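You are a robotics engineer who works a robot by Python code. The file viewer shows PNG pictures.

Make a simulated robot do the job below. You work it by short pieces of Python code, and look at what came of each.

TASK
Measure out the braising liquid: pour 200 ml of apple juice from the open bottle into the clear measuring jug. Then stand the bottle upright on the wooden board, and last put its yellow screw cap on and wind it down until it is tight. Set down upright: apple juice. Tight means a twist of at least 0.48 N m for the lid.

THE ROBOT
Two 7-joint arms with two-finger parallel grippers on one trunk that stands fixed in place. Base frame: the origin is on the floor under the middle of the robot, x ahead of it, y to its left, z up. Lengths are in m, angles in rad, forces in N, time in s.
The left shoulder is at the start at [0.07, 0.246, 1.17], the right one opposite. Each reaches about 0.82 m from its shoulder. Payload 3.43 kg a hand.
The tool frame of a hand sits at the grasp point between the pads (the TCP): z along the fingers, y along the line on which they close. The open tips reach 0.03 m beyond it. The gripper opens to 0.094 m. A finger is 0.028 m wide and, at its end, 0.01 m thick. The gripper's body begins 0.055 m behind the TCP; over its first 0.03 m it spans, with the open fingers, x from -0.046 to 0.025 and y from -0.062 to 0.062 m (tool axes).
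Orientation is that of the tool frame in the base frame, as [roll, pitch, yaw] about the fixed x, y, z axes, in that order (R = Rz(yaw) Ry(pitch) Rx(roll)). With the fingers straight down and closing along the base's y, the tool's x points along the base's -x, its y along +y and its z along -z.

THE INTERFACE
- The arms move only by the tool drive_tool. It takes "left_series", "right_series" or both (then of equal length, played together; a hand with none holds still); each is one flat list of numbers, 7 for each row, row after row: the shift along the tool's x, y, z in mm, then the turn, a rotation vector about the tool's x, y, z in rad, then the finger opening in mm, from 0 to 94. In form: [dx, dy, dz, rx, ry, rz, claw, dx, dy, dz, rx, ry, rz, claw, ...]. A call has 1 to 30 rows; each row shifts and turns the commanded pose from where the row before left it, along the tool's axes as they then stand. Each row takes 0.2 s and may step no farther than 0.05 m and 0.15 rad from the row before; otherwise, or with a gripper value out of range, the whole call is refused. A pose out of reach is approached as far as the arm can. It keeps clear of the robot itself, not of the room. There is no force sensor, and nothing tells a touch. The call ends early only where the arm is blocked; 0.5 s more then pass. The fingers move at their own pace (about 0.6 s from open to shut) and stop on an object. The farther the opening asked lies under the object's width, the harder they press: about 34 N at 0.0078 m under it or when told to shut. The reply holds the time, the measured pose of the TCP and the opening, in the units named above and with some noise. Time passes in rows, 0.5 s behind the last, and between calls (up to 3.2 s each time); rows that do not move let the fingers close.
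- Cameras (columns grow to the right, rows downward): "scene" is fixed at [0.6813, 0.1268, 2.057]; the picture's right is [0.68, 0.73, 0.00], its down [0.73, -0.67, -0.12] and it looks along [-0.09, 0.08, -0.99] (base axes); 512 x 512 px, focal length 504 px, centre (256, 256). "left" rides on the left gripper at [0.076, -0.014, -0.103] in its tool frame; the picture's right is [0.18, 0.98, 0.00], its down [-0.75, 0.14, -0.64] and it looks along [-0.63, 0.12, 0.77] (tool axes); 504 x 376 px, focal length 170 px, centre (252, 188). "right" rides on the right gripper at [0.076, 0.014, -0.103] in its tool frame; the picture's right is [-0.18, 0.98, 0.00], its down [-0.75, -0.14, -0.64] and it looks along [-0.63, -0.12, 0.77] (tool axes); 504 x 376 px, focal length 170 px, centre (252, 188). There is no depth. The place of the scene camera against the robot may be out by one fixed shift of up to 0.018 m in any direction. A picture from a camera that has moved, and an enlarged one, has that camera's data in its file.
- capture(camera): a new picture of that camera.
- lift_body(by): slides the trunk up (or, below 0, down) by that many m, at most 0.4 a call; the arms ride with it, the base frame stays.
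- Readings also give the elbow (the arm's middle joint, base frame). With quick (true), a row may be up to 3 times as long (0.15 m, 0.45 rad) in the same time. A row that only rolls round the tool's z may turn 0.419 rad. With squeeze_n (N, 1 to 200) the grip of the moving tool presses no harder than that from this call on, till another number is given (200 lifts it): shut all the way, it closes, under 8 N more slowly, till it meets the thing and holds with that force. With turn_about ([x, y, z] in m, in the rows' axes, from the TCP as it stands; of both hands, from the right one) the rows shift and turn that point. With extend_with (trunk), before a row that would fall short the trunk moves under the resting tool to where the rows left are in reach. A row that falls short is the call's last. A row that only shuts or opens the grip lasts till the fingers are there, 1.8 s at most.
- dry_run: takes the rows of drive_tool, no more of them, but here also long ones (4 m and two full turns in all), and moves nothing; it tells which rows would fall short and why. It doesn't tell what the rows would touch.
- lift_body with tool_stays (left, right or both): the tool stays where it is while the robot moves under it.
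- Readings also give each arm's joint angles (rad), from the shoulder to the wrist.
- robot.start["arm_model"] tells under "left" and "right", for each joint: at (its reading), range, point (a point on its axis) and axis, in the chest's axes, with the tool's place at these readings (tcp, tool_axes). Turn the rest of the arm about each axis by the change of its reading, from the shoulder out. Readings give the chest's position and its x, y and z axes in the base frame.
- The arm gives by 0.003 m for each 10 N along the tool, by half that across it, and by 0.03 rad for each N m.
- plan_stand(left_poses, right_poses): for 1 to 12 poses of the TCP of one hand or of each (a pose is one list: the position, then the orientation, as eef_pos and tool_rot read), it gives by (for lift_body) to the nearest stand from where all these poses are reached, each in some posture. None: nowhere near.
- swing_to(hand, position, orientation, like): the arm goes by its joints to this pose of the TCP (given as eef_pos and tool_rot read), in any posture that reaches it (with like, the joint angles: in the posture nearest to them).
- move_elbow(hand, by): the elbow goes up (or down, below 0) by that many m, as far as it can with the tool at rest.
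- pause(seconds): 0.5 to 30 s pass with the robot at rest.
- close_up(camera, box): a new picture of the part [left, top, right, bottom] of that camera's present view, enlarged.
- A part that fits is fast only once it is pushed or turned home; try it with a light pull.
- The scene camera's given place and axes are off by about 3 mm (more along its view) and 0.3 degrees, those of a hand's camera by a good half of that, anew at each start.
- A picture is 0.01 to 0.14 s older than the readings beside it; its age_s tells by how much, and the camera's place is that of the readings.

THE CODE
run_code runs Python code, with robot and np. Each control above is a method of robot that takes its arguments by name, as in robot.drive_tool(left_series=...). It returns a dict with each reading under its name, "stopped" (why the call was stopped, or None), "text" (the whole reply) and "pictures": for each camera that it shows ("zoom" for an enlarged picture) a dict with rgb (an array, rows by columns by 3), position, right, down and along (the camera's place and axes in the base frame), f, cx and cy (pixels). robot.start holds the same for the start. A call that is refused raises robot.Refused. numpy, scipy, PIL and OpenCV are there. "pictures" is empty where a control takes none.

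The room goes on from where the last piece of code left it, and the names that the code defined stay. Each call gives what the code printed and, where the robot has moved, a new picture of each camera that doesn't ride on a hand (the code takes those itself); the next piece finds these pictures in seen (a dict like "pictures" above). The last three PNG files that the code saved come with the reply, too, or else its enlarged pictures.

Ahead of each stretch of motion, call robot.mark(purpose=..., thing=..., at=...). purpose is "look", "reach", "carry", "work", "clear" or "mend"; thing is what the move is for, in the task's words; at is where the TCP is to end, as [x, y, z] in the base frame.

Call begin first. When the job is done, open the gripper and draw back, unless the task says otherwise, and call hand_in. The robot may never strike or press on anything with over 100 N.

Request:
begin()

```text
The code runs in /workdir/runs/start0.
time_s: 0.0
left_eef_pos: [0.4426, 0.3859, 1.3728]
left_tool_rot: [-3.141, 0.002, 3.139]
left_finger_gap: 0.0941
left_joint angles: [2.934, -0.021, -0.483, 1.133, 0.969, -2.313, 0.408]
left_elbow: [0.1542, 0.2536, 1.4461]
right_eef_pos: [0.4234, -0.0241, 1.3177]
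right_tool_rot: [3.14, 0.002, 3.141]
right_finger_gap: 0.0942
right_joint angles: [2.642, 0.195, 1.122, 1.281, 1.822, 2.201, -2.979]
right_elbow: [0.22, -0.273, 1.4211]
trunk travel left (down, up): [-0.75, 0.09]
chest position: [0.0008, 0.0002, 1.1697]
chest axes: [[1.0, -0.0002, -0.0001], [0.0002, 1.0, -0.0001], [0.0001, 0.0001, 1.0]]
at 0 s; pictures: scene
```

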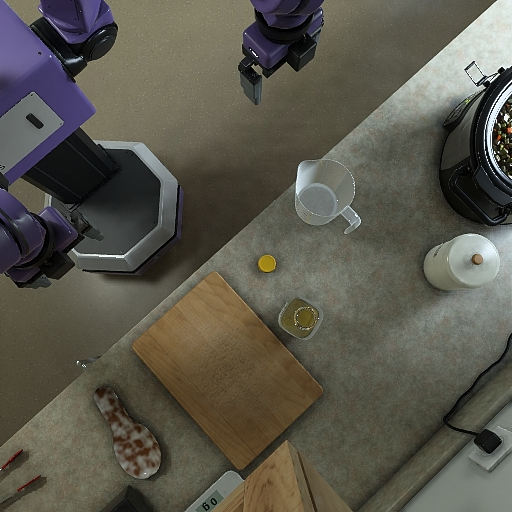

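```python
from PIL import Image
import json
print({k:(v if k!='pictures' else list(v.keys())) for k,v in robot.start.items()})
def save(p,name,scale=1):
    im=Image.fromarray(np.asarray(p['rgb']).astype(np.uint8))
    if scale!=1: im=im.resize((int(im.width*scale),int(im.height*scale)),Image.LANCZOS)
    im.save(name)
def info(p): return {k:(v if k!='rgb' else v.shape) for k,v in p.items()}
print(info(robot.start['pictures']['scene']))
r=robot.close_up(camera='scene',box=[220,140,420,340]); Z0=r['pictures']['zoom']; print(info(Z0)); save(Z0,'z0.png')
L0=robot.capture(camera='left')['pictures']['left']; save(L0,'l0.png',2); print(info(L0))
R0=robot.capture(camera='right')['pictures']['right']; save(R0,'r0.png',2); print(info(R0))
```

```text
{'stopped': None, 'text': 'time_s: 0.0\nleft_eef_pos: [0.4426, 0.3859, 1.3728]\nleft_tool_rot: [-3.141, 0.002, 3.139]\nleft_finger_gap: 0.0941\nleft_joint angles: [2.934, -0.021, -0.483, 1.133, 0.969, -2.313, 0.408]\nleft_elbow: [0.1542, 0.2536, 1.4461]\nright_eef_pos: [0.4234, -0.0241, 1.3177]\nright_tool_rot: [3.14, 0.002, 3.141]\nright_finger_gap: 0.0942\nright_joint angles: [2.642, 0.195, 1.122, 1.281, 1.822, 2.201, -2.979]\nright_elbow: [0.22, -0.273, 1.4211]\ntrunk travel left (down, up): [-0.75, 0.09]\nchest position: [0.0008, 0.0002, 1.1697]\nchest axes: [[1.0, -0.0002, -0.0001], [0.0002, 1.0, -0.0001], [0.0001, 0.0001, 1.0]]', 'time_s': 0.0, 'left_eef_pos': [0.4426, 0.3859, 1.3728], 'left_tool_rot': [-3.141, 0.002, 3.139], 'left_finger_gap': 0.0941, 'left_joint angles': [2.934, -0.021, -0.483, 1.133, 0.969, -2.313, 0.408], 'left_elbow': [0.1542, 0.2536, 1.4461], 'right_eef_pos': [0.4234, -0.0241, 1.3177], 'right_tool_rot': [3.14, 0.002, 3.141], 'right_finger_gap': 0.0942, 'right_joint angles': [2.642, 0.195, 1.122, 1.281, 1.822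, 2.201, -2.979], 'right_elbow': [0.22, -0.273, 1.4211], 'trunk travel left (down, up)': [-0.75, 0.09], 'chest position': [0.0008, 0.0002, 1.1697], 'chest axes': [[1.0, -0.0002, -0.0001], [0.0002, 1.0, -0.0001], [0.0001, 0.0001, 1.0]], 'pictures': ['scene', 'right', 'left'], 'arm_model': {'left': {'at': [2.9346, -0.02112, -0.48328, 1.13289, 0.96831, -2.31343, 0.40893], 'range': [[-1.15192, 2.96706], [-0.40143, 2.56563], [-2.56563, 2.56563], [0.03491, 2.51327], [-2.86234, 2.86234], [-2.86234, 2.86234], [-3.00197, 3.00197]], 'point': [[0.0699, 0.177, 0.0001], [0.0699, 0.2462, 0.0001], [0.0877, 0.2443, 0.0851], [0.1551, 0.2538, 0.2783], [0.2432, 0.2914, 0.3344], [0.4419, 0.3851, 0.3933], [0.442, 0.3851, 0.3383]], 'axis': [[0.0, -1.0, -0.0001], [-0.9787, 0.0, 0.2054], [-0.2054, 0.0213, -0.9785], [-0.4509, 0.8853, 0.1139], [-0.8738, -0.4117, -0.2589], [-0.3458, -0.7947, 0.4989], [-0.002, -0.0007, 1.0]], 'slides': [False, False, False, False, False, False, False], 'tcp': [0.4423, 0.3852, 0.2033], 'tool_axes': [[-1.0, 0.0007, -0.002], [0.0007, 1.0, 0.0007], [0.002, 0.0007, -1.0]]}, 'right': {'at': [2.64208, 0.1946, 1.12207, 1.2816, 1.82282, 2.20103, -2.97875], 'range': [[-1.15192, 2.96706], [-0.40143, 2.56563], [-2.56563, 2.56563], [0.03491, 2.51327], [-2.86234, 2.86234], [-2.86234, 2.86234], [-3.00197, 3.00197]], 'point': [[0.0699, -0.1772, 0.0001], [0.0699, -0.2464, 0.0001], [0.1107, -0.2632, 0.0749], [0.2197, -0.2762, 0.2478], [0.2911, -0.2044, 0.2934], [0.4228, -0.0242, 0.3374], [0.4229, -0.0242, 0.2824]], 'axis': [[0.0, -1.0, -0.0001], [0.8779, 0.0, -0.4789], [0.4699, -0.1935, 0.8613], [-0.7508, 0.4256, 0.5052], [0.579, 0.7921, 0.1932], [-0.1392, 0.855, -0.4996], [0.0013, 0.0009, -1.0]], 'slides': [False, False, False, False, False, False, False], 'tcp': [0.423, -0.0241, 0.1474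], 'tool_axes': [[-1.0, 0.0006, -0.0013], [0.0006, 1.0, 0.0009], [0.0013, 0.0009, -1.0]]}}}
{'position': array([0.6813, 0.1268, 2.057 ]), 'right': array([0.6786, 0.7345, 0.    ]), 'down': array([ 0.7292, -0.6737, -0.1204]), 'along': array([-0.0884,  0.0817, -0.9927]), 'f': 504.0, 'cx': 256.0, 'cy': 256.0, 'age_s': 0.033, 'rgb': (512, 512, 3)}
{'position': array([0.6813, 0.1268, 2.057 ]), 'right': array([0.6786, 0.7345, 0.    ]), 'down': array([ 0.7292, -0.6737, -0.1204]), 'along': array([-0.0884,  0.0817, -0.9927]), 'f': 1290.2, 'cx': 92.2, 'cy': 297.0, 'age_s': 0.033, 'rgb': (512, 512, 3)}
{'position': array([0.3669, 0.3708, 1.4758]), 'right': array([-1.851e-01,  9.828e-01,  1.000e-04]), 'down': array([0.7524, 0.1416, 0.6433]), 'along': array([ 0.6322,  0.1191, -0.7656]), 'f': 169.7, 'cx': 252.0, 'cy': 188.0, 'age_s': 0.02, 'rgb': (376, 504, 3)}
{'position': array([ 0.3474, -0.0106,  1.4208]), 'right': array([1.847e-01, 9.828e-01, 5.000e-04]), 'down': array([ 0.7528, -0.1418,  0.6428]), 'along': array([ 0.6319, -0.1183, -0.766 ]), 'f': 169.7, 'cx': 252.0, 'cy': 188.0, 'age_s': 0.048, 'rgb': (376, 504, 3)}
at 0 s; pictures: z0.png, l0.png, r0.png
```

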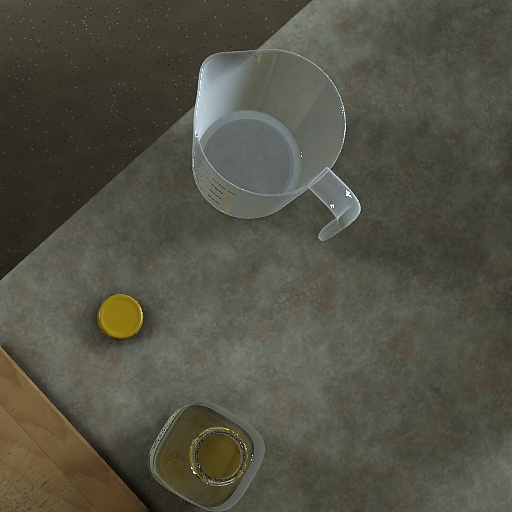

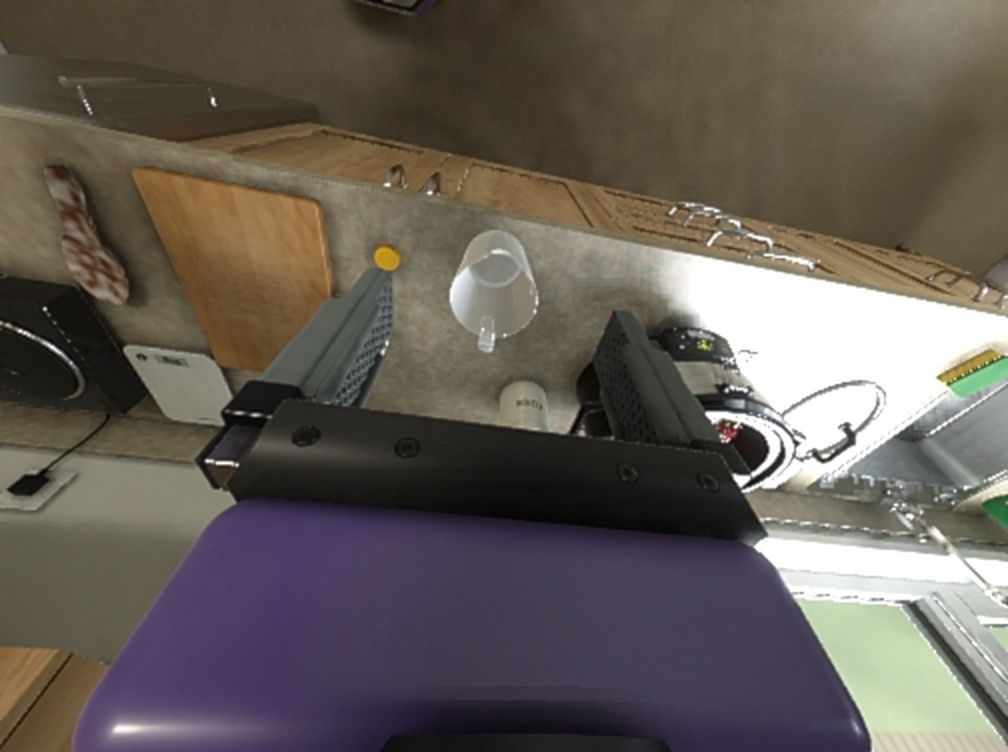

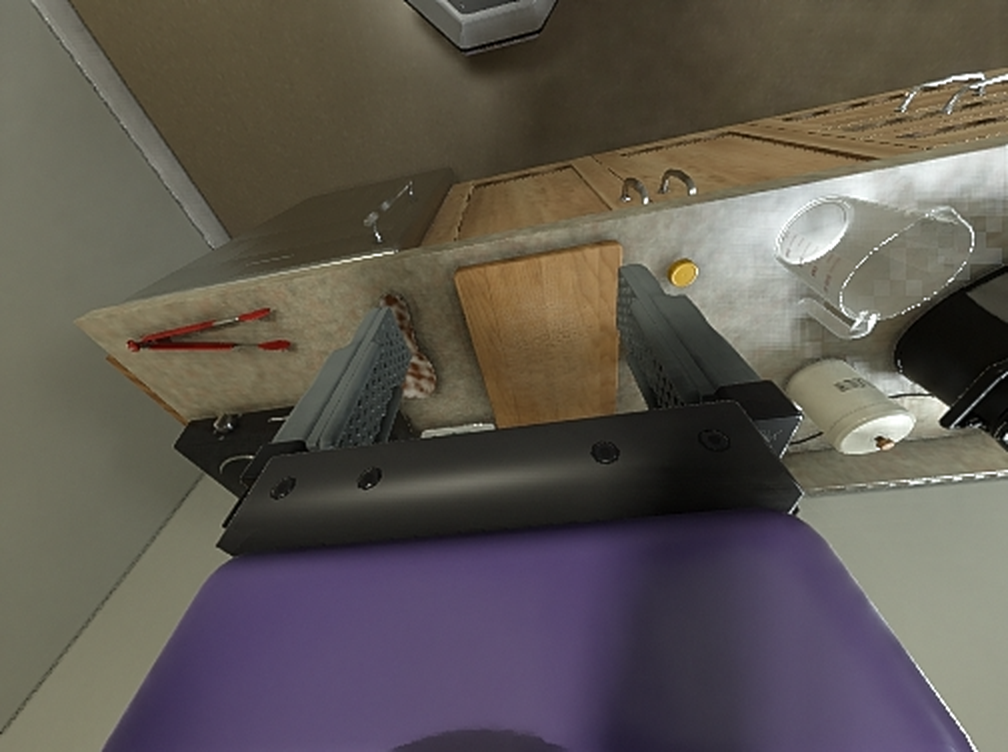

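```python
def cu(cam,box,name):
    p=robot.close_up(camera=cam,box=box)['pictures']['zoom']; save(p,name, 2 if max(p['rgb'].shape)<600 else 1); print(name,info(p)); return p
Zj=cu('scene',[280,150,370,240],'a.png')
Zb=cu('scene',[250,245,350,345],'b.png')
Zr=cu('right',[320,80,500,200],'c.png')
```

```text
a.png {'position': array([0.6813, 0.1268, 2.057 ]), 'right': array([0.6786, 0.7345, 0.    ]), 'down': array([ 0.7292, -0.6737, -0.1204]), 'along': array([-0.0884,  0.0817, -0.9927]), 'f': 2867.1, 'cx': -136.5, 'cy': 603.0, 'age_s': 0.033, 'rgb': (512, 512, 3)}
b.png {'position': array([0.6813, 0.1268, 2.057 ]), 'right': array([0.6786, 0.7345, 0.    ]), 'down': array([ 0.7292, -0.6737, -0.1204]), 'along': array([-0.0884,  0.0817, -0.9927]), 'f': 2580.4, 'cx': 30.7, 'cy': 56.3, 'age_s': 0.033, 'rgb': (512, 512, 3)}
c.png {'position': array([ 0.3474, -0.0106,  1.4208]), 'right': array([1.847e-01, 9.828e-01, 5.000e-04]), 'down': array([ 0.7528, -0.1418,  0.6428]), 'along': array([ 0.6319, -0.1183, -0.766 ]), 'f': 475.2, 'cx': -190.4, 'cy': 322.4, 'age_s': 0.048, 'rgb': (376, 504, 3)}
at 0 s; pictures: a.png, b.png, c.png
```

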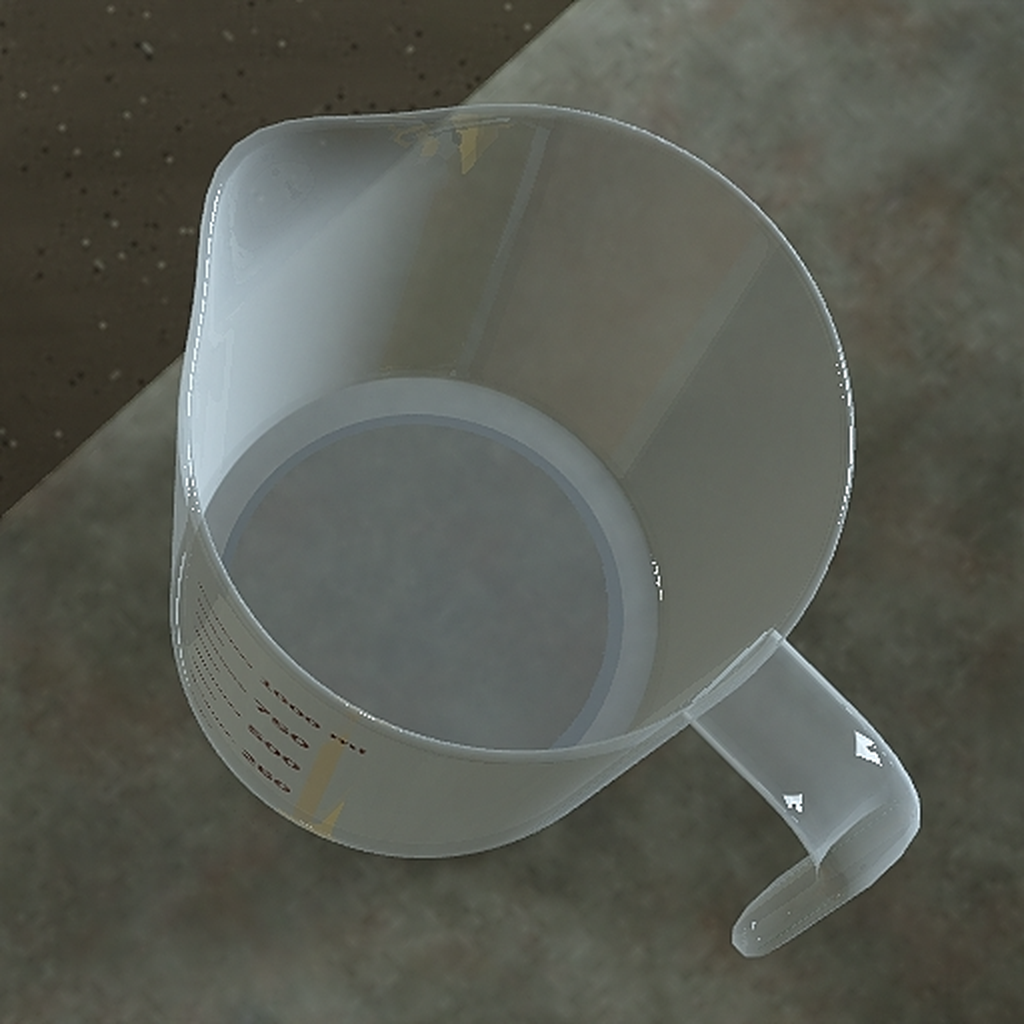

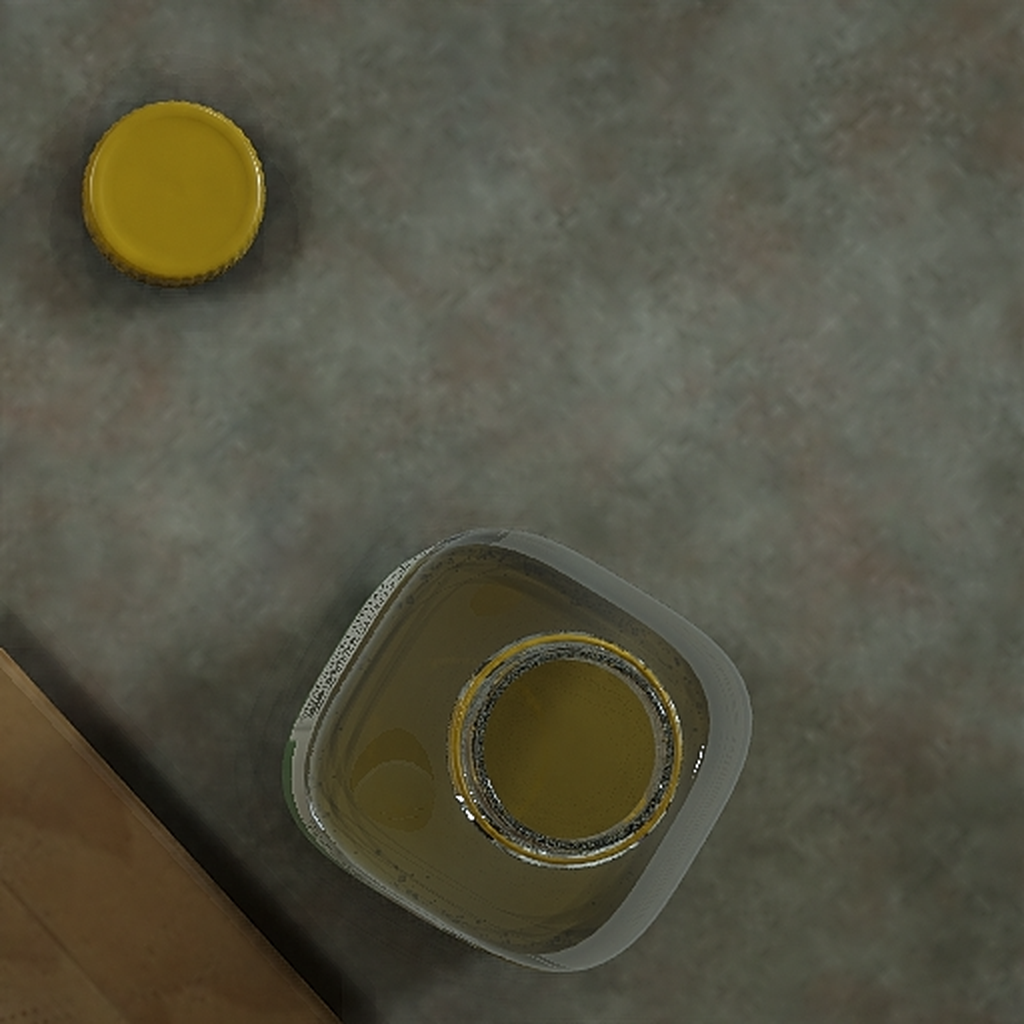

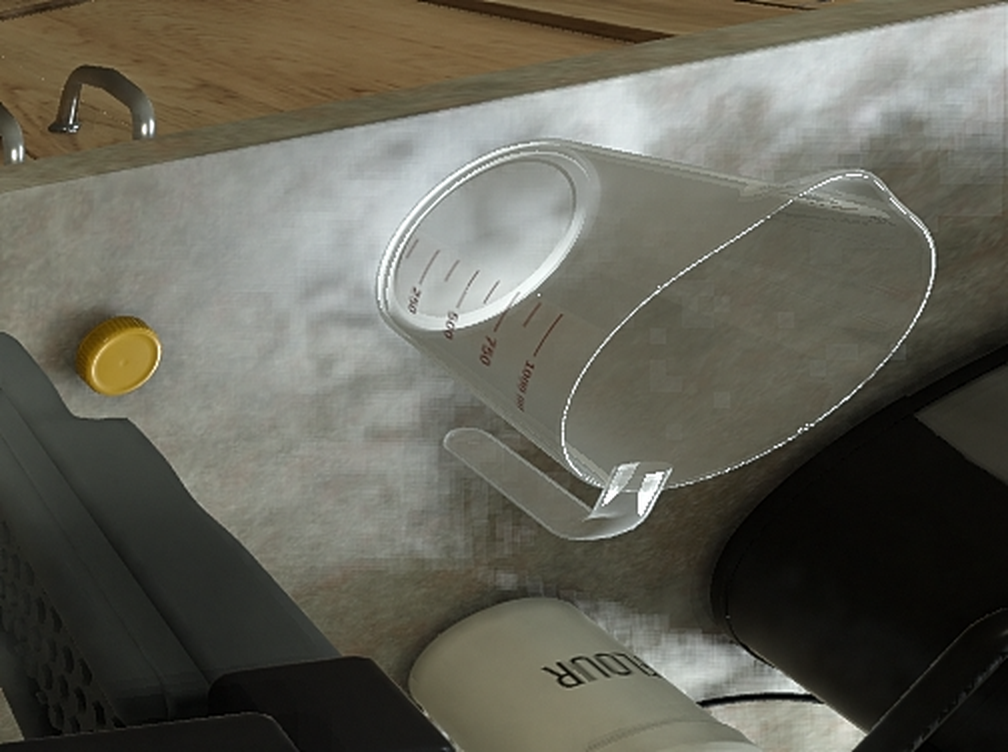

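```python
Zl=cu('left',[160,90,286,184],'a.png')
Zr2=cu('right',[280,100,370,167],'b.png')
Zs2=cu('scene',[120,240,350,470],'c.png')
```

```text
a.png {'position': array([0.3669, 0.3708, 1.4758]), 'right': array([-1.851e-01,  9.828e-01,  1.000e-04]), 'down': array([0.7524, 0.1416, 0.6433]), 'along': array([ 0.6322,  0.1191, -0.7656]), 'f': 678.8, 'cx': 368.0, 'cy': 392.0, 'age_s': 0.02, 'rgb': (376, 504, 3)}
b.png {'position': array([ 0.3474, -0.0106,  1.4208]), 'right': array([1.847e-01, 9.828e-01, 5.000e-04]), 'down': array([ 0.7528, -0.1418,  0.6428]), 'along': array([ 0.6319, -0.1183, -0.766 ]), 'f': 950.3, 'cx': -156.8, 'cy': 493.2, 'age_s': 0.048, 'rgb': (376, 504, 3)}
c.png {'position': array([0.6813, 0.1268, 2.057 ]), 'right': array([0.6786, 0.7345, 0.    ]), 'down': array([ 0.7292, -0.6737, -0.1204]), 'along': array([-0.0884,  0.0817, -0.9927]), 'f': 1121.9, 'cx': 302.7, 'cy': 35.6, 'age_s': 0.033, 'rgb': (512, 512, 3)}
at 0 s; pictures: a.png, b.png, c.png
```

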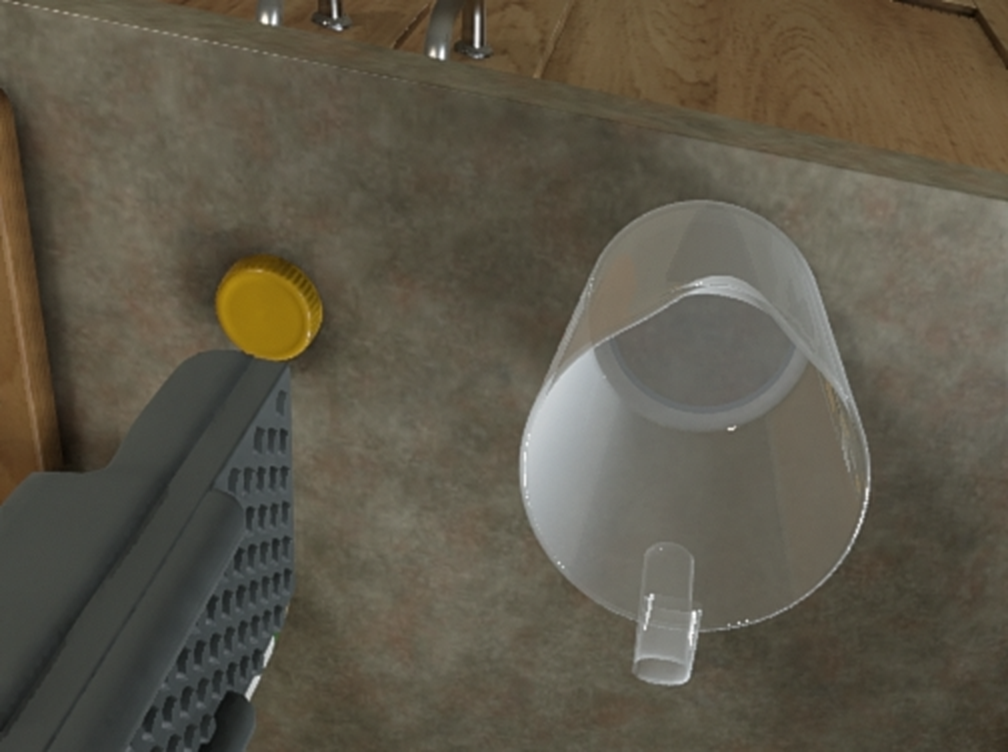

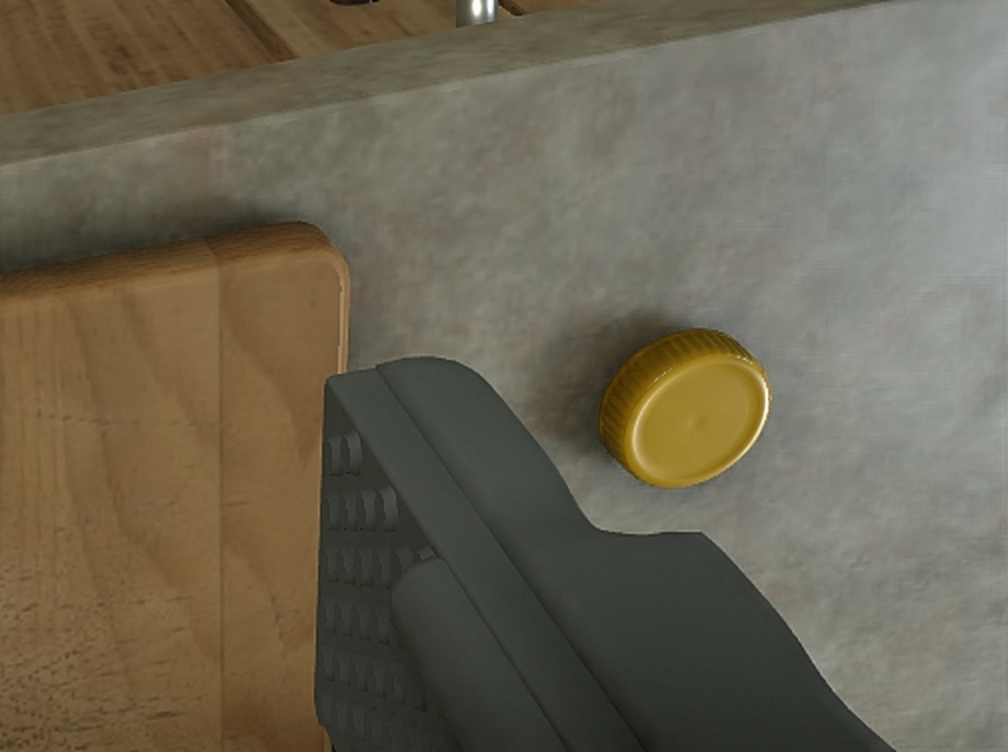

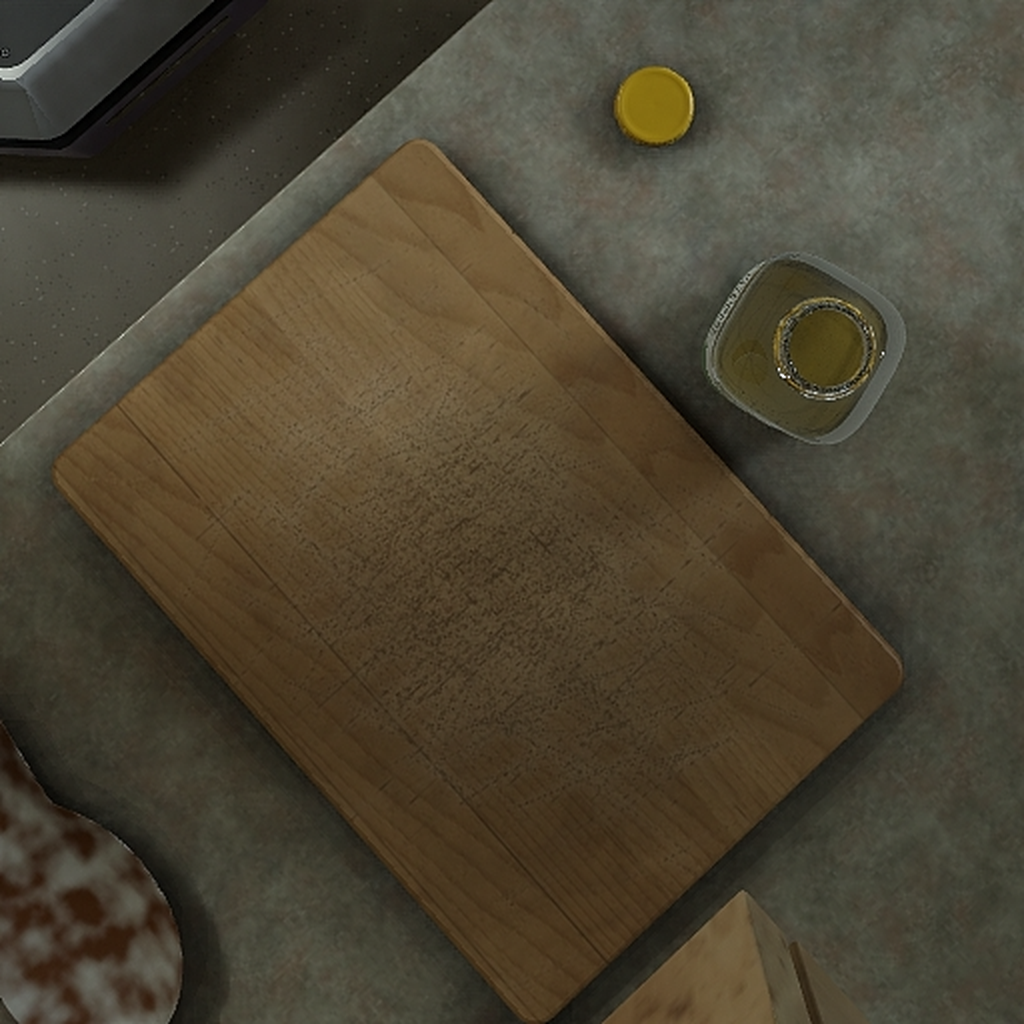

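```python
def ray(p,u,v,s=1):
    u=u/s;v=v/s
    d=np.array(p['along'])+np.array(p['right'])*(u-p['cx'])/p['f']+np.array(p['down'])*(v-p['cy'])/p['f']
    return np.array(p['position'],float),d/np.linalg.norm(d)
def onz(p,u,v,z,s=1):
    o,d=ray(p,u,v,s); return o+d*(z-o[2])/d[2]
def tri(rays):
    A=np.zeros((3,3));b=np.zeros(3)
    for o,d in rays:
        M=np.eye(3)-np.outer(d,d);A+=M;b+=M@o
    x=np.linalg.solve(A,b)
    return x,[np.round((np.eye(3)-np.outer(d,d))@(x-o),4) for o,d in rays]
def proj(p,X,s=1):
    X=np.asarray(X,float)-np.array(p['position'])
    z=X@np.array(p['along'])
    return np.stack([p['cx']+p['f']*(X@np.array(p['right']))/z,p['cy']+p['f']*(X@np.array(p['down']))/z],-1)*s
np.set_printoptions(precision=4,suppress=True)
print('cap',tri([ray(Zl,265,315,2),ray(Zr2,696,421,2)]))
print('cap3',tri([ray(Zl,265,315,2),ray(Zr2,696,421,2),ray(Zb,175,188,2)]))
print('spout',tri([ray(Zl,724,281,2),ray(Zr,868,173,2)]),tri([ray(Zl,724,281,2),ray(Zr,868,173,2),ray(Zj,235,147,2)]))
print('jug bottom',tri([ray(Zl,702,320,2),ray(Zr,487,234,2)]),tri([ray(Zl,702,320,2),ray(Zr,487,234,2),ray(Zj,418,615,2)]))
print('handle tip',tri([ray(Zl,668,545,2),ray(Zr,452,432,2)]),tri([ray(Zl,668,545,2),ray(Zr,452,432,2),ray(Zj,742,945,2)]))
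```

```text
cap (array([0.6096, 0.2201, 0.9258]), [array([-0.0003,  0.    , -0.0001]), array([ 0.0003, -0.    ,  0.0001])])
cap3 (array([0.6097, 0.2225, 0.9258]), [array([ 0.0001,  0.0023, -0.0006]), array([0.0001, 0.002 , 0.001 ]), array([-0.0001, -0.0044, -0.0004])])
spout (array([0.5109, 0.3944, 1.0677]), [array([-0.0003,  0.    , -0.0001]), array([ 0.0003, -0.    ,  0.0001])]) (array([0.5133, 0.3992, 1.0642]), [array([0.0006, 0.0046, 0.0005]), array([0.0009, 0.0002, 0.0006]), array([-0.0015, -0.0048, -0.0011])])
jug bottom (array([0.5803, 0.3972, 0.9151]), [array([-0.0023,  0.0002, -0.0009]), array([ 0.0023, -0.0002,  0.0009])]) (array([0.5839, 0.4022, 0.9093]), [array([-0.0012,  0.005 , -0.0002]), array([ 0.003 , -0.0001,  0.0013]), array([-0.0018, -0.0049, -0.001 ])])
handle tip (array([0.677 , 0.3981, 0.9408]), [array([ 0.0002, -0.    ,  0.0001]), array([-0.0002,  0.    , -0.0001])]) (array([0.6789, 0.3999, 0.9386]), [array([0.0006, 0.0016, 0.0004]), array([ 0.0001, -0.0002, -0.0001]), array([-0.0007, -0.0014, -0.0003])])
at 0 s; pictures: none, as the robot has not moved
```

```python
from scipy.spatial.transform import Rotation as Rot
from scipy.optimize import least_squares
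SH=np.array([0,-0.0067,0])   # scene camera shift vs hand cameras (from cap)
def sc(p):
    q=dict(p); q['position']=np.array(p['position'])+SH; return q
print('cap',onz(sc(Zb),175,188,0.9258,2))
for z in (1.10,1.13,1.15,1.17):
    a=onz(sc(Zb),570,748,z,2); print('neck',z,a, np.linalg.norm(onz(sc(Zb),447,750,z,2)-onz(sc(Zb),685,750,z,2)))
for z in (0.92,1.0,1.05,1.08):
    print('body',z,[onz(sc(Zb),u,v,z,2)[:2] for u,v in [(355,630),(685,865),(628,592),(425,920)]])
for uv in [(420,130),(45,470),(912,678),(530,1035)]: print('board',onz(sc(Zs2),*uv,0.928,2))
for uv in [(0,443),(495,0)]: print('edge',onz(sc(Zs2),*uv,0.91,2))
S0=robot.start['pictures']['scene']
print('cooker',onz(sc(S0),440,160,1.0),'flour',onz(sc(S0),470,260,1.07),onz(sc(S0),447,268,0.91))
AM=robot.start['arm_model']
def fk(side,q,chest=np.array([0.0008,0.0002,1.1697]),allp=False):
    m=AM[side]; R=np.eye(3); t=np.zeros(3); pts=[]
    for i in range(7):
        a=np.array(m['axis'][i]); a/=np.linalg.norm(a); p=np.array(m['point'][i])
        pts.append(R@p+t+chest)
        Ri=Rot.from_rotvec(a*(q[i]-m['at'][i])).as_matrix()
        t=t+R@(p-Ri@p); R=R@Ri
    P=R@np.array(m['tcp'])+t+chest; Rm=R@np.array(m['tool_axes']).T
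    return (P,Rm,pts) if allp else (P,Rm)
print(fk('left',robot.start['left_joint angles']))
def Rside(yaw,roll=0,pitch=0):
    # fingers along yaw (deg), pitched down by pitch, camera up, rolled about the fingers
    c,s=np.cos(np.radians(yaw)),np.sin(np.radians(yaw))
    R=np.array([[0,0,1],[s,-c,0],[c,s,0]],float).T
    return R@Rot.from_euler('y',-np.radians(pitch)).as_matrix()@Rot.from_euler('z',np.radians(roll)).as_matrix()
def ik(side,P,R,q0):
    lo,hi=np.array(AM[side]['range']).T
    def f(q):
        p,r=fk(side,q); return np.r_[(p-P)*10,Rot.from_matrix(r@R.T).as_rotvec(),0.003*(q-q0)]
    s=least_squares(f,np.clip(q0,lo+1e-3,hi-1e-3),bounds=(lo,hi)); return s.x,np.linalg.norm(s.fun[:6])
```

```text
cap [0.6099 0.2202 0.9258]
neck 1.1 [0.7461 0.1877 1.1   ] 0.043801998100189164
neck 1.13 [0.7441 0.1856 1.13  ] 0.04242889471146849
neck 1.15 [0.7427 0.1841 1.15  ] 0.04151349245232139
neck 1.17 [0.7414 0.1827 1.17  ] 0.040598090193174265
body 0.92 [array([0.7077, 0.1834]), array([0.7937, 0.2014]), array([0.7423, 0.2331]), array([0.7639, 0.1516])]
body 1.0 [array([0.7058, 0.179 ]), array([0.7858, 0.1957]), array([0.738 , 0.2251]), array([0.7581, 0.1494])]
body 1.05 [array([0.7047, 0.1762]), array([0.7809, 0.1921]), array([0.7353, 0.2202]), array([0.7545, 0.148 ])]
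body 1.08 [array([0.704 , 0.1745]), array([0.7779, 0.19  ]), array([0.7337, 0.2172]), array([0.7523, 0.1472])]
board [0.5392 0.1239 0.928 ]
board [ 0.5385 -0.1265  0.928 ]
board [0.9032 0.12   0.928 ]
board [ 0.8997 -0.1311  0.928 ]
edge [ 0.5106 -0.1383  0.91  ]
edge [0.5132 0.1977 0.91  ]
cooker [0.7036 0.6413 1.    ] flour [0.8854 0.5057 1.07  ] [0.8957 0.5164 0.91  ]
(array([0.4434, 0.3852, 1.3727]), array([[-1.    ,  0.0018,  0.0019],
       [ 0.0018,  1.    , -0.0003],
       [-0.0019, -0.0003, -1.    ]]))
at 0 s; pictures: none, as the robot has not moved
```

```python
from scipy.spatial.transform import Slerp
def eul(R): return Rot.from_matrix(R).as_euler('xyz')
def Rof(e): return Rot.from_euler('xyz',e).as_matrix()
CMD={s:[np.array(robot.start[s+'_eef_pos']),Rof(robot.start[s+'_tool_rot']),94.0] for s in('left','right')}
def rows(side,poses,start=None):
    P0,R0=(start or CMD[side])[:2]; out=[]
    for P,R,g in poses:
        out+=list(R0.T@(np.array(P)-P0)*1000)+list(Rot.from_matrix(R0.T@R).as_rotvec())+[g]; P0,R0=np.array(P),R
    return [float(x) for x in out]
def ease(n,a=0.2):
    t=np.arange(1,n+1)/n; v=1/(1-a)
    return np.where(t<a,v*t*t/(2*a),np.where(t>1-a,1-v*(1-t)**2/(2*a),v*(t-a/2)))
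def bez(pts,s):
    pts=[np.array(p,float) for p in pts]
    while len(pts)>1: pts=[a*(1-s)+b*s for a,b in zip(pts[:-1],pts[1:])]
    return pts[0]
def chk(r):
    a=np.array(r).reshape(-1,7); return len(a),np.linalg.norm(a[:,:3],axis=1).max().round(1),np.linalg.norm(a[:,3:6],axis=1).max().round(3)
def sim(side,poses,q,every=5):
    q=np.array(q,float)
    for i,(P,R,g) in enumerate(poses):
        q,e=ik(side,np.array(P),R,q)
        if i%every==every-1 or i==len(poses)-1: print(i,np.round(q,2),round(e,4),'elbow',fk(side,q,allp=True)[2][3].round(3))
    return q
B=np.array([0.7425,0.184]); u15=np.array([np.cos(np.radians(15)),np.sin(np.radians(15))])
pre=np.r_[B-0.12*u15,1.02]
def approach(side,pts,yaw,sign,n=30):
    # start = Rside(0,roll=sign*180,pitch=90)
    out=[]
    for s in ease(n,0.15):
        out.append((bez(pts,s),Rside(yaw*s,sign*180*(1-s),90*(1-s)),94))
    return out
print(Rside(0,180,90).round(2))
for sg in (1,-1):
    pl=approach('left',[CMD['left'][0],[0.55,0.15,1.3],[0.55,0.135,1.06],pre],15,sg)
    print('left',sg,chk(rows('left',pl))); sim('left',pl,robot.start['left_joint angles'])
    print(robot.dry_run(left_series=rows('left',pl))['text'])
for sg in (1,-1):
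    pr=approach('right',[CMD['right'][0],[0.5,-0.12,1.3],[0.48,-0.12,1.02]],45,sg)
    print('right',sg,chk(rows('right',pr))); sim('right',pr,robot.start['right_joint angles'])
    print(robot.dry_run(right_series=rows('right',pr))['text'])
```

```text
[[-1. -0.  0.]
 [-0.  1.  0.]
 [-0. -0. -1.]]
left 1 (30, np.float64(27.4), np.float64(0.147))
4 [ 2.97 -0.26 -0.53  1.36  1.02 -1.94  0.56] 0.0 elbow [0.145 0.185 1.444]
9 [ 2.97 -0.4  -0.34  1.55  0.98 -1.51  1.14] 0.2021 elbow [0.145 0.142 1.431]
14 [ 2.97 -0.4  -0.03  1.76  0.58 -0.83  1.85] 0.3214 elbow [0.146 0.134 1.427]
19 [ 2.89 -0.36  0.25  2.12  0.78  0.47  1.71] 0.0 elbow [0.167 0.139 1.423]
24 [ 2.48 -0.37  0.24  1.99  0.42  1.17  2.31] 0.0 elbow [0.258 0.135 1.363]
29 [ 2.27 -0.39  0.17  1.84  0.31  1.44  2.58] 0.0 elbow [0.293 0.132 1.319]
left hand would fall short: row 6, 7, 8, 9, 10, 11, 12, 13, 14, 15, 16, 17, 18 (row 6: the arm would meet the robot's body; short by 0.008 m and 0.035 rad; another posture of the arm reaches the last pose; with extend_with the robot looks for a place from which the rows are in reach)
left -1 (30, np.float64(27.4), np.float64(0.136))
4 [ 2.97 -0.26 -0.53  1.36  1.02 -1.94 -0.12] 0.0 elbow [0.145 0.185 1.444]
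9 [ 2.97 -0.4  -0.34  1.55  0.98 -1.51 -0.77] 0.2021 elbow [0.145 0.142 1.431]
14 [ 2.97 -0.4  -0.03  1.76  0.58 -0.83 -1.29] 0.3215 elbow [0.146 0.134 1.428]
19 [ 2.77 -0.    0.39  2.12 -1.95 -0.79  0.43] 0.0 elbow [0.202 0.235 1.429]
24 [ 2.47 -0.33  0.26  1.99 -2.08 -1.2   0.46] 0.0 elbow [0.263 0.146 1.364]
29 [ 2.27 -0.4   0.16  1.84 -2.01 -1.43  0.26] 0.0 elbow [0.292 0.129 1.319]
left hand would fall short: row 6, 7, 8, 9, 10, 11, 12, 13, 14, 15, 16, 17, 18, 19, 20 (row 6: the arm would meet the robot's body; short by 0.008 m and 0.035 rad; another posture of the arm reaches the last pose; with extend_with the robot looks for a place from which the rows are in reach)
right 1 (30, np.float64(19.6), np.float64(0.165))
4 [ 2.52  0.43  1.37  1.55  1.57  1.99 -3.  ] 0.1644 elbow [ 0.236 -0.339  1.391]
9 [ 2.94  0.56  0.95  2.08  1.57  1.13 -3.  ] 0.4735 elbow [ 0.14  -0.379  1.419]
14 [ 2.97  0.68  0.66  2.37  0.8   0.66 -3.  ] 0.4711 elbow [ 0.135 -0.414  1.399]
19 [ 2.97  0.67  0.35  2.4  -0.03  0.33 -3.  ] 0.151 elbow [ 0.139 -0.418  1.395]
24 [ 2.72 -0.02  0.02  2.43 -1.13  1.4  -3.  ] 0.0 elbow [ 0.216 -0.24   1.422]
29 [ 2.53 -0.4  -0.13  2.34 -1.24  1.7  -3.  ] 0.3516 elbow [ 0.248 -0.137  1.373]
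right hand would fall short: row 3, 4, 5, 6, 7, 8, 9, 10, 11, 12, 13, 14, 15, 16, 17, 18, 19, 20, 21, 22, 23, 24 (row 3: joint 7 at its end (1 is at the shoulder); short by 0.004 m and 0.087 rad; another posture of the arm reaches the last pose; with extend_with the robot looks for a place from which the rows are in reach)
right -1 (30, np.float64(19.6), np.float64(0.136))
4 [ 2.68  0.3   1.13  1.43  1.8   1.99 -2.59] 0.0 elbow [ 0.21  -0.306  1.418]
9 [ 2.7   0.54  1.13  1.77  1.7   1.58 -1.82] 0.0 elbow [ 0.195 -0.372  1.401]
14 [ 2.65  0.82  1.09  2.12  1.43  1.17 -0.98] 0.0 elbow [ 0.186 -0.439  1.355]
19 [ 2.4   1.12  1.04  2.4   0.84  0.83 -0.08] 0.0 elbow [ 0.183 -0.496  1.269]
24 [ 1.66  1.33  1.25  2.43 -0.24  0.46  1.14] 0.0 elbow [ 0.167 -0.521  1.169]
29 [ 1.16  1.3   1.48  2.29 -1.32  0.45  2.29] 0.0 elbow [ 0.166 -0.518  1.125]
every row is in reach
at 0 s; pictures: scene
```

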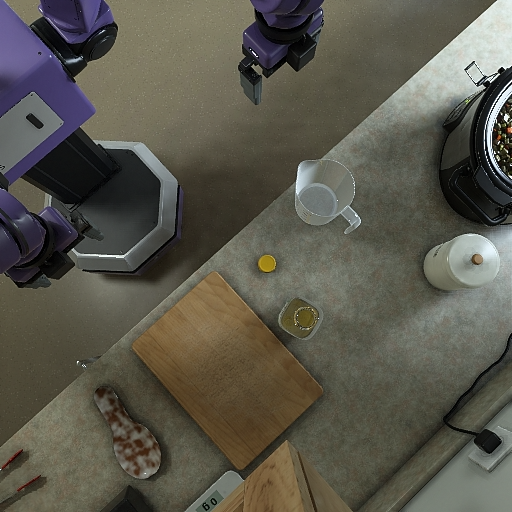

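```python
def swivel(side,q):
    pts=fk(side,q,allp=True)[2]; S,E,W=pts[1],pts[3],pts[5]
    n=(W-S)/np.linalg.norm(W-S); up=np.array([0,0,1.])-n*n[2]; up/=np.linalg.norm(up)
    out=np.cross(up,n)*(1 if side=='left' else -1)
    return np.arctan2((E-S)@out,(E-S)@up)
def ik_sw(side,P,R,psi,q0):
    lo,hi=np.array(AM[side]['range']).T
    def f(q):
        p,r=fk(side,q); d=swivel(side,q)-psi
        return np.r_[(p-P)*10,Rot.from_matrix(r@R.T).as_rotvec(),np.arctan2(np.sin(d),np.cos(d))]
    s=least_squares(f,np.clip(q0,lo+1e-3,hi-1e-3),bounds=(lo,hi),max_nfev=60); return s.x,np.linalg.norm(s.fun)
rng=np.random.default_rng(0)
def allik(side,P,R,psis=(45,90,135),n=10):
    lo,hi=np.array(AM[side]['range']).T
    for psi in psis:
        sols=[]
        for k in range(n):
            q,e=ik_sw(side,np.array(P),R,np.radians(psi),rng.uniform(lo,hi))
            if e<1e-3 and all(np.abs(q-s).max()>0.1 for s in sols): sols.append(q)
        for q in sols: print('  ',psi,q.round(2),fk(side,q,allp=True)[2][3].round(2))
print('start swivel',np.degrees(swivel('left',robot.start['left_joint angles'])),np.degrees(swivel('right',robot.start['right_joint angles'])))
for nm,P,R in [('pre',pre,Rside(15)),('grasp',np.r_[B,1.015],Rside(15)),('pour',[0.60,0.25,1.08],Rside(5,-80)),('board',[0.63,0.03,1.035],Rside(-35)),('cap',[0.61,0.22,0.94],Rside(0,180,90))]:
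    print(nm); allik('left',P,R)
```

```text
start swivel -9.22913136465406 40.56168334857082
pre
   45 [ 1.97  0.31  0.67  1.84 -2.34 -1.84 -0.17] [0.34 0.32 1.26]
   45 [ 1.97  0.31  0.67  1.84 -0.37  1.84  1.8 ] [0.34 0.32 1.26]
   90 [ 1.33  0.66  1.41  1.84 -0.86  1.81  1.24] [0.31 0.4  1.11]
   90 [ 1.33  0.66  1.41  1.84 -2.86 -1.81 -0.76] [0.31 0.4  1.11]
   135 [ 0.58  0.47  2.27  1.84 -1.13  1.44  0.88] [0.23 0.36 0.96]
   135 [ 0.58  0.47  2.27  1.84  2.84 -1.44 -1.43] [0.23 0.36 0.96]
grasp
   45 [ 1.81  0.27  0.7   1.35 -2.59 -1.39 -0.42] [0.35 0.31 1.22]
   45 [ 1.81  0.27  0.7   1.35 -0.24  1.39  1.93] [0.35 0.31 1.22]
   90 [ 1.32  0.51  1.5   1.35 -0.67  1.35  1.46] [0.33 0.36 1.1 ]
   135 [ 0.78  0.34  2.32  1.35  2.73 -1.08 -1.47] [0.28 0.32 0.98]
   135 [ 0.78  0.34  2.32  1.35 -0.99  1.08  1.08] [0.28 0.32 0.98]
pour
   45 [ 2.34  0.69  0.39  2.15 -0.52  1.46 -2.89] [0.26 0.42 1.31]
   45 [ 2.34  0.69  0.39  2.15 -2.82 -1.46  1.09] [0.26 0.42 1.31]
   90 [ 1.33  1.15  1.55  2.15 -0.65  1.31  2.77] [0.21 0.5  1.14]
board
   45 [ 2.    0.39  0.64  1.79 -0.9   1.02  2.45] [0.33 0.34 1.26]
   45 [ 2.    0.39  0.64  1.79  2.79 -1.02 -0.15] [0.33 0.34 1.26]
   90 [ 1.34  0.72  1.47  1.79 -0.77  0.61  1.85] [0.3  0.42 1.11]
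   90 [ 1.34  0.72  1.47  1.79  2.69 -0.61 -0.98] [0.3  0.42 1.11]
   135 [0.6  0.49 2.36 1.79 0.01 0.41 0.53] [0.24 0.37 0.96]
cap
   45 [ 2.    0.41  0.69  1.25 -0.54 -1.31  0.86] [0.33 0.35 1.26]
   90 [ 1.5   0.62  1.57  1.25 -1.04 -1.82  1.2 ] [0.32 0.39 1.15]
   135 [ 1.    0.42  2.45  1.25 -1.36 -2.44  1.41] [0.31 0.35 1.04]
   135 [ 1.    0.42  2.45  1.25 -0.1   2.44  2.67] [0.31 0.35 1.04]
at 0 s; pictures: none, as the robot has not moved
```

```python
LAST={}
def show(r):
    LAST.update(r)
    print('t',r['time_s'],'stopped',r['stopped'])
    for s in('left','right'):
        P=np.array(r[s+'_eef_pos']);R=Rof(r[s+'_tool_rot'])
        print(s,P,'dP(mm)',((P-CMD[s][0])*1000).round(1),'dR(tool)',Rot.from_matrix(CMD[s][1].T@R).as_rotvec().round(4),'gap',r[s+'_finger_gap'],'q',np.round(r[s+'_joint angles'],2),'elb',np.round(r[s+'_elbow'],2))
    print('chest',r['chest position'])
def go(left=None,right=None,dry=True,**kw):
    a={}
    if left is not None: a['left_series']=rows('left',left)
    if right is not None: a['right_series']=rows('right',right)
    if dry:
        t=robot.dry_run(**a)['text']
        if 'every row is in reach' not in t: print('DRY:',t); return None
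    r=robot.drive_tool(**a,**kw)
    for s,p in(('left',left),('right',right)):
        if p is not None: CMD[s]=[np.array(p[-1][0],float),p[-1][1],p[-1][2]]
    show(r)
    if r['stopped'] or 'short' in r['text']: print(r['text'])
    return r
RW=np.array([0.496,-0.080,1.02])
pr=[(bez([CMD['right'][0],[0.50,-0.10,1.26],RW],s),Rside(50*s,-180*(1-s),90*(1-s)-6*s),94) for s in ease(30,0.15)]
print(chk(rows('right',pr)))
robot.mark(purpose='look',thing='measuring jug',at=list(RW))
r=go(right=pr)
if r:
    R1=robot.capture(camera='right')['pictures']['right']; save(R1,'a.png',2); print(info(R1))
```

```text
(30, np.float64(17.1), np.float64(0.141))
t 6.6 stopped None
left [0.4427 0.3858 1.3727] dP(mm) [ 0.1 -0.1 -0.1] dR(tool) [0. 0. 0.] gap 0.0941 q [ 2.93 -0.02 -0.48  1.13  0.97 -2.32  0.41] elb [0.16 0.25 1.45]
right [ 0.4952 -0.0802  1.019 ] dP(mm) [-0.8 -0.2 -1. ] dR(tool) [-0.0001 -0.0049 -0.0001] gap 0.0942 q [ 0.74  1.11  1.92  2.16 -1.6   0.33  2.49] elb [ 0.18 -0.49  1.06]
chest [-0.0002, -0.0001, 1.1709]
{'position': array([ 0.4352, -0.1744,  1.084 ]), 'right': array([ 0.7652, -0.617 , -0.1837]), 'down': array([-0.4705, -0.3413, -0.8137]), 'along': array([ 0.4394,  0.709 , -0.5515]), 'f': 169.7, 'cx': 252.0, 'cy': 188.0, 'age_s': 0.029, 'rgb': (376, 504, 3)}
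at 7 s; pictures: scene, a.png
```

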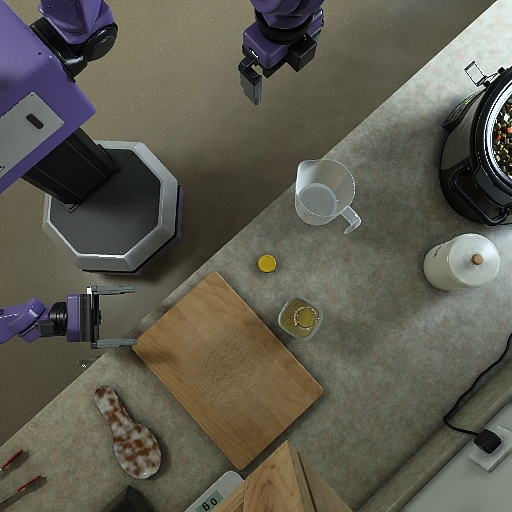

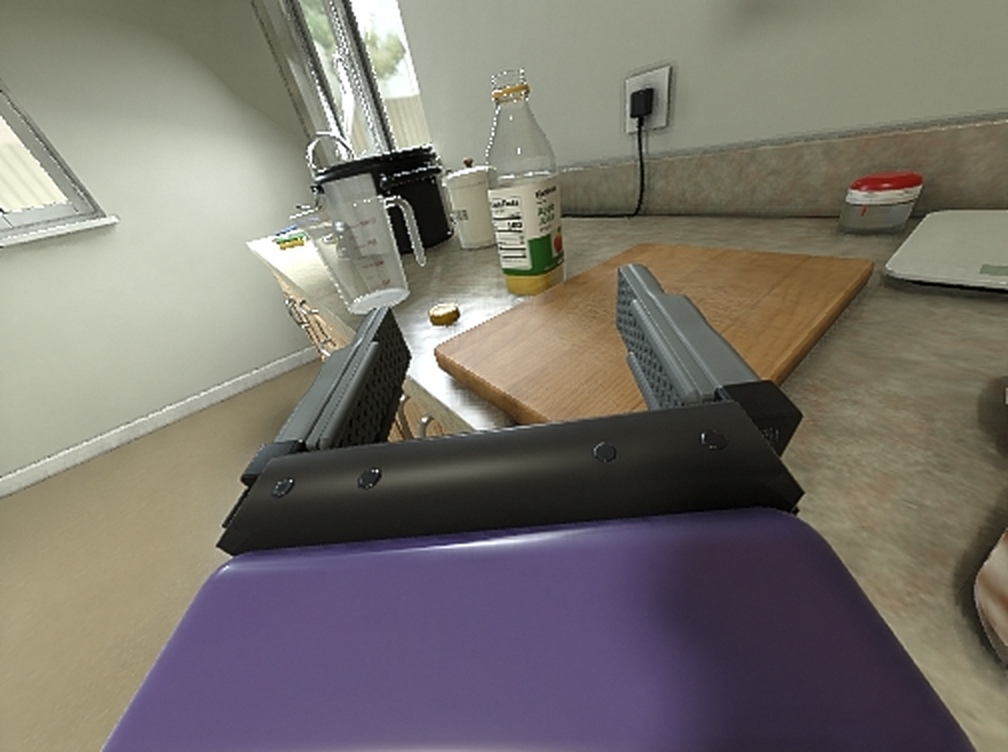

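```python
Rb=cu('right',[180,25,346,149],'a.png')
Rj=cu('right',[130,76,244,161],'b.png')
Rj6=cu('right',[145,98,229,161],'c.png')
```

```text
a.png {'position': array([ 0.4352, -0.1744,  1.084 ]), 'right': array([ 0.7652, -0.617 , -0.1837]), 'down': array([-0.4705, -0.3413, -0.8137]), 'along': array([ 0.4394,  0.709 , -0.5515]), 'f': 514.6, 'cx': 218.6, 'cy': 494.3, 'age_s': 0.029, 'rgb': (376, 504, 3)}
b.png {'position': array([ 0.4352, -0.1744,  1.084 ]), 'right': array([ 0.7652, -0.617 , -0.1837]), 'down': array([-0.4705, -0.3413, -0.8137]), 'along': array([ 0.4394,  0.709 , -0.5515]), 'f': 750.3, 'cx': 539.4, 'cy': 495.3, 'age_s': 0.029, 'rgb': (376, 504, 3)}
c.png {'position': array([ 0.4352, -0.1744,  1.084 ]), 'right': array([ 0.7652, -0.617 , -0.1837]), 'down': array([-0.4705, -0.3413, -0.8137]), 'along': array([ 0.4394,  0.709 , -0.5515]), 'f': 1012.8, 'cx': 639.9, 'cy': 537.1, 'age_s': 0.029, 'rgb': (376, 504, 3)}
at 7 s; pictures: a.png, b.png, c.png
```

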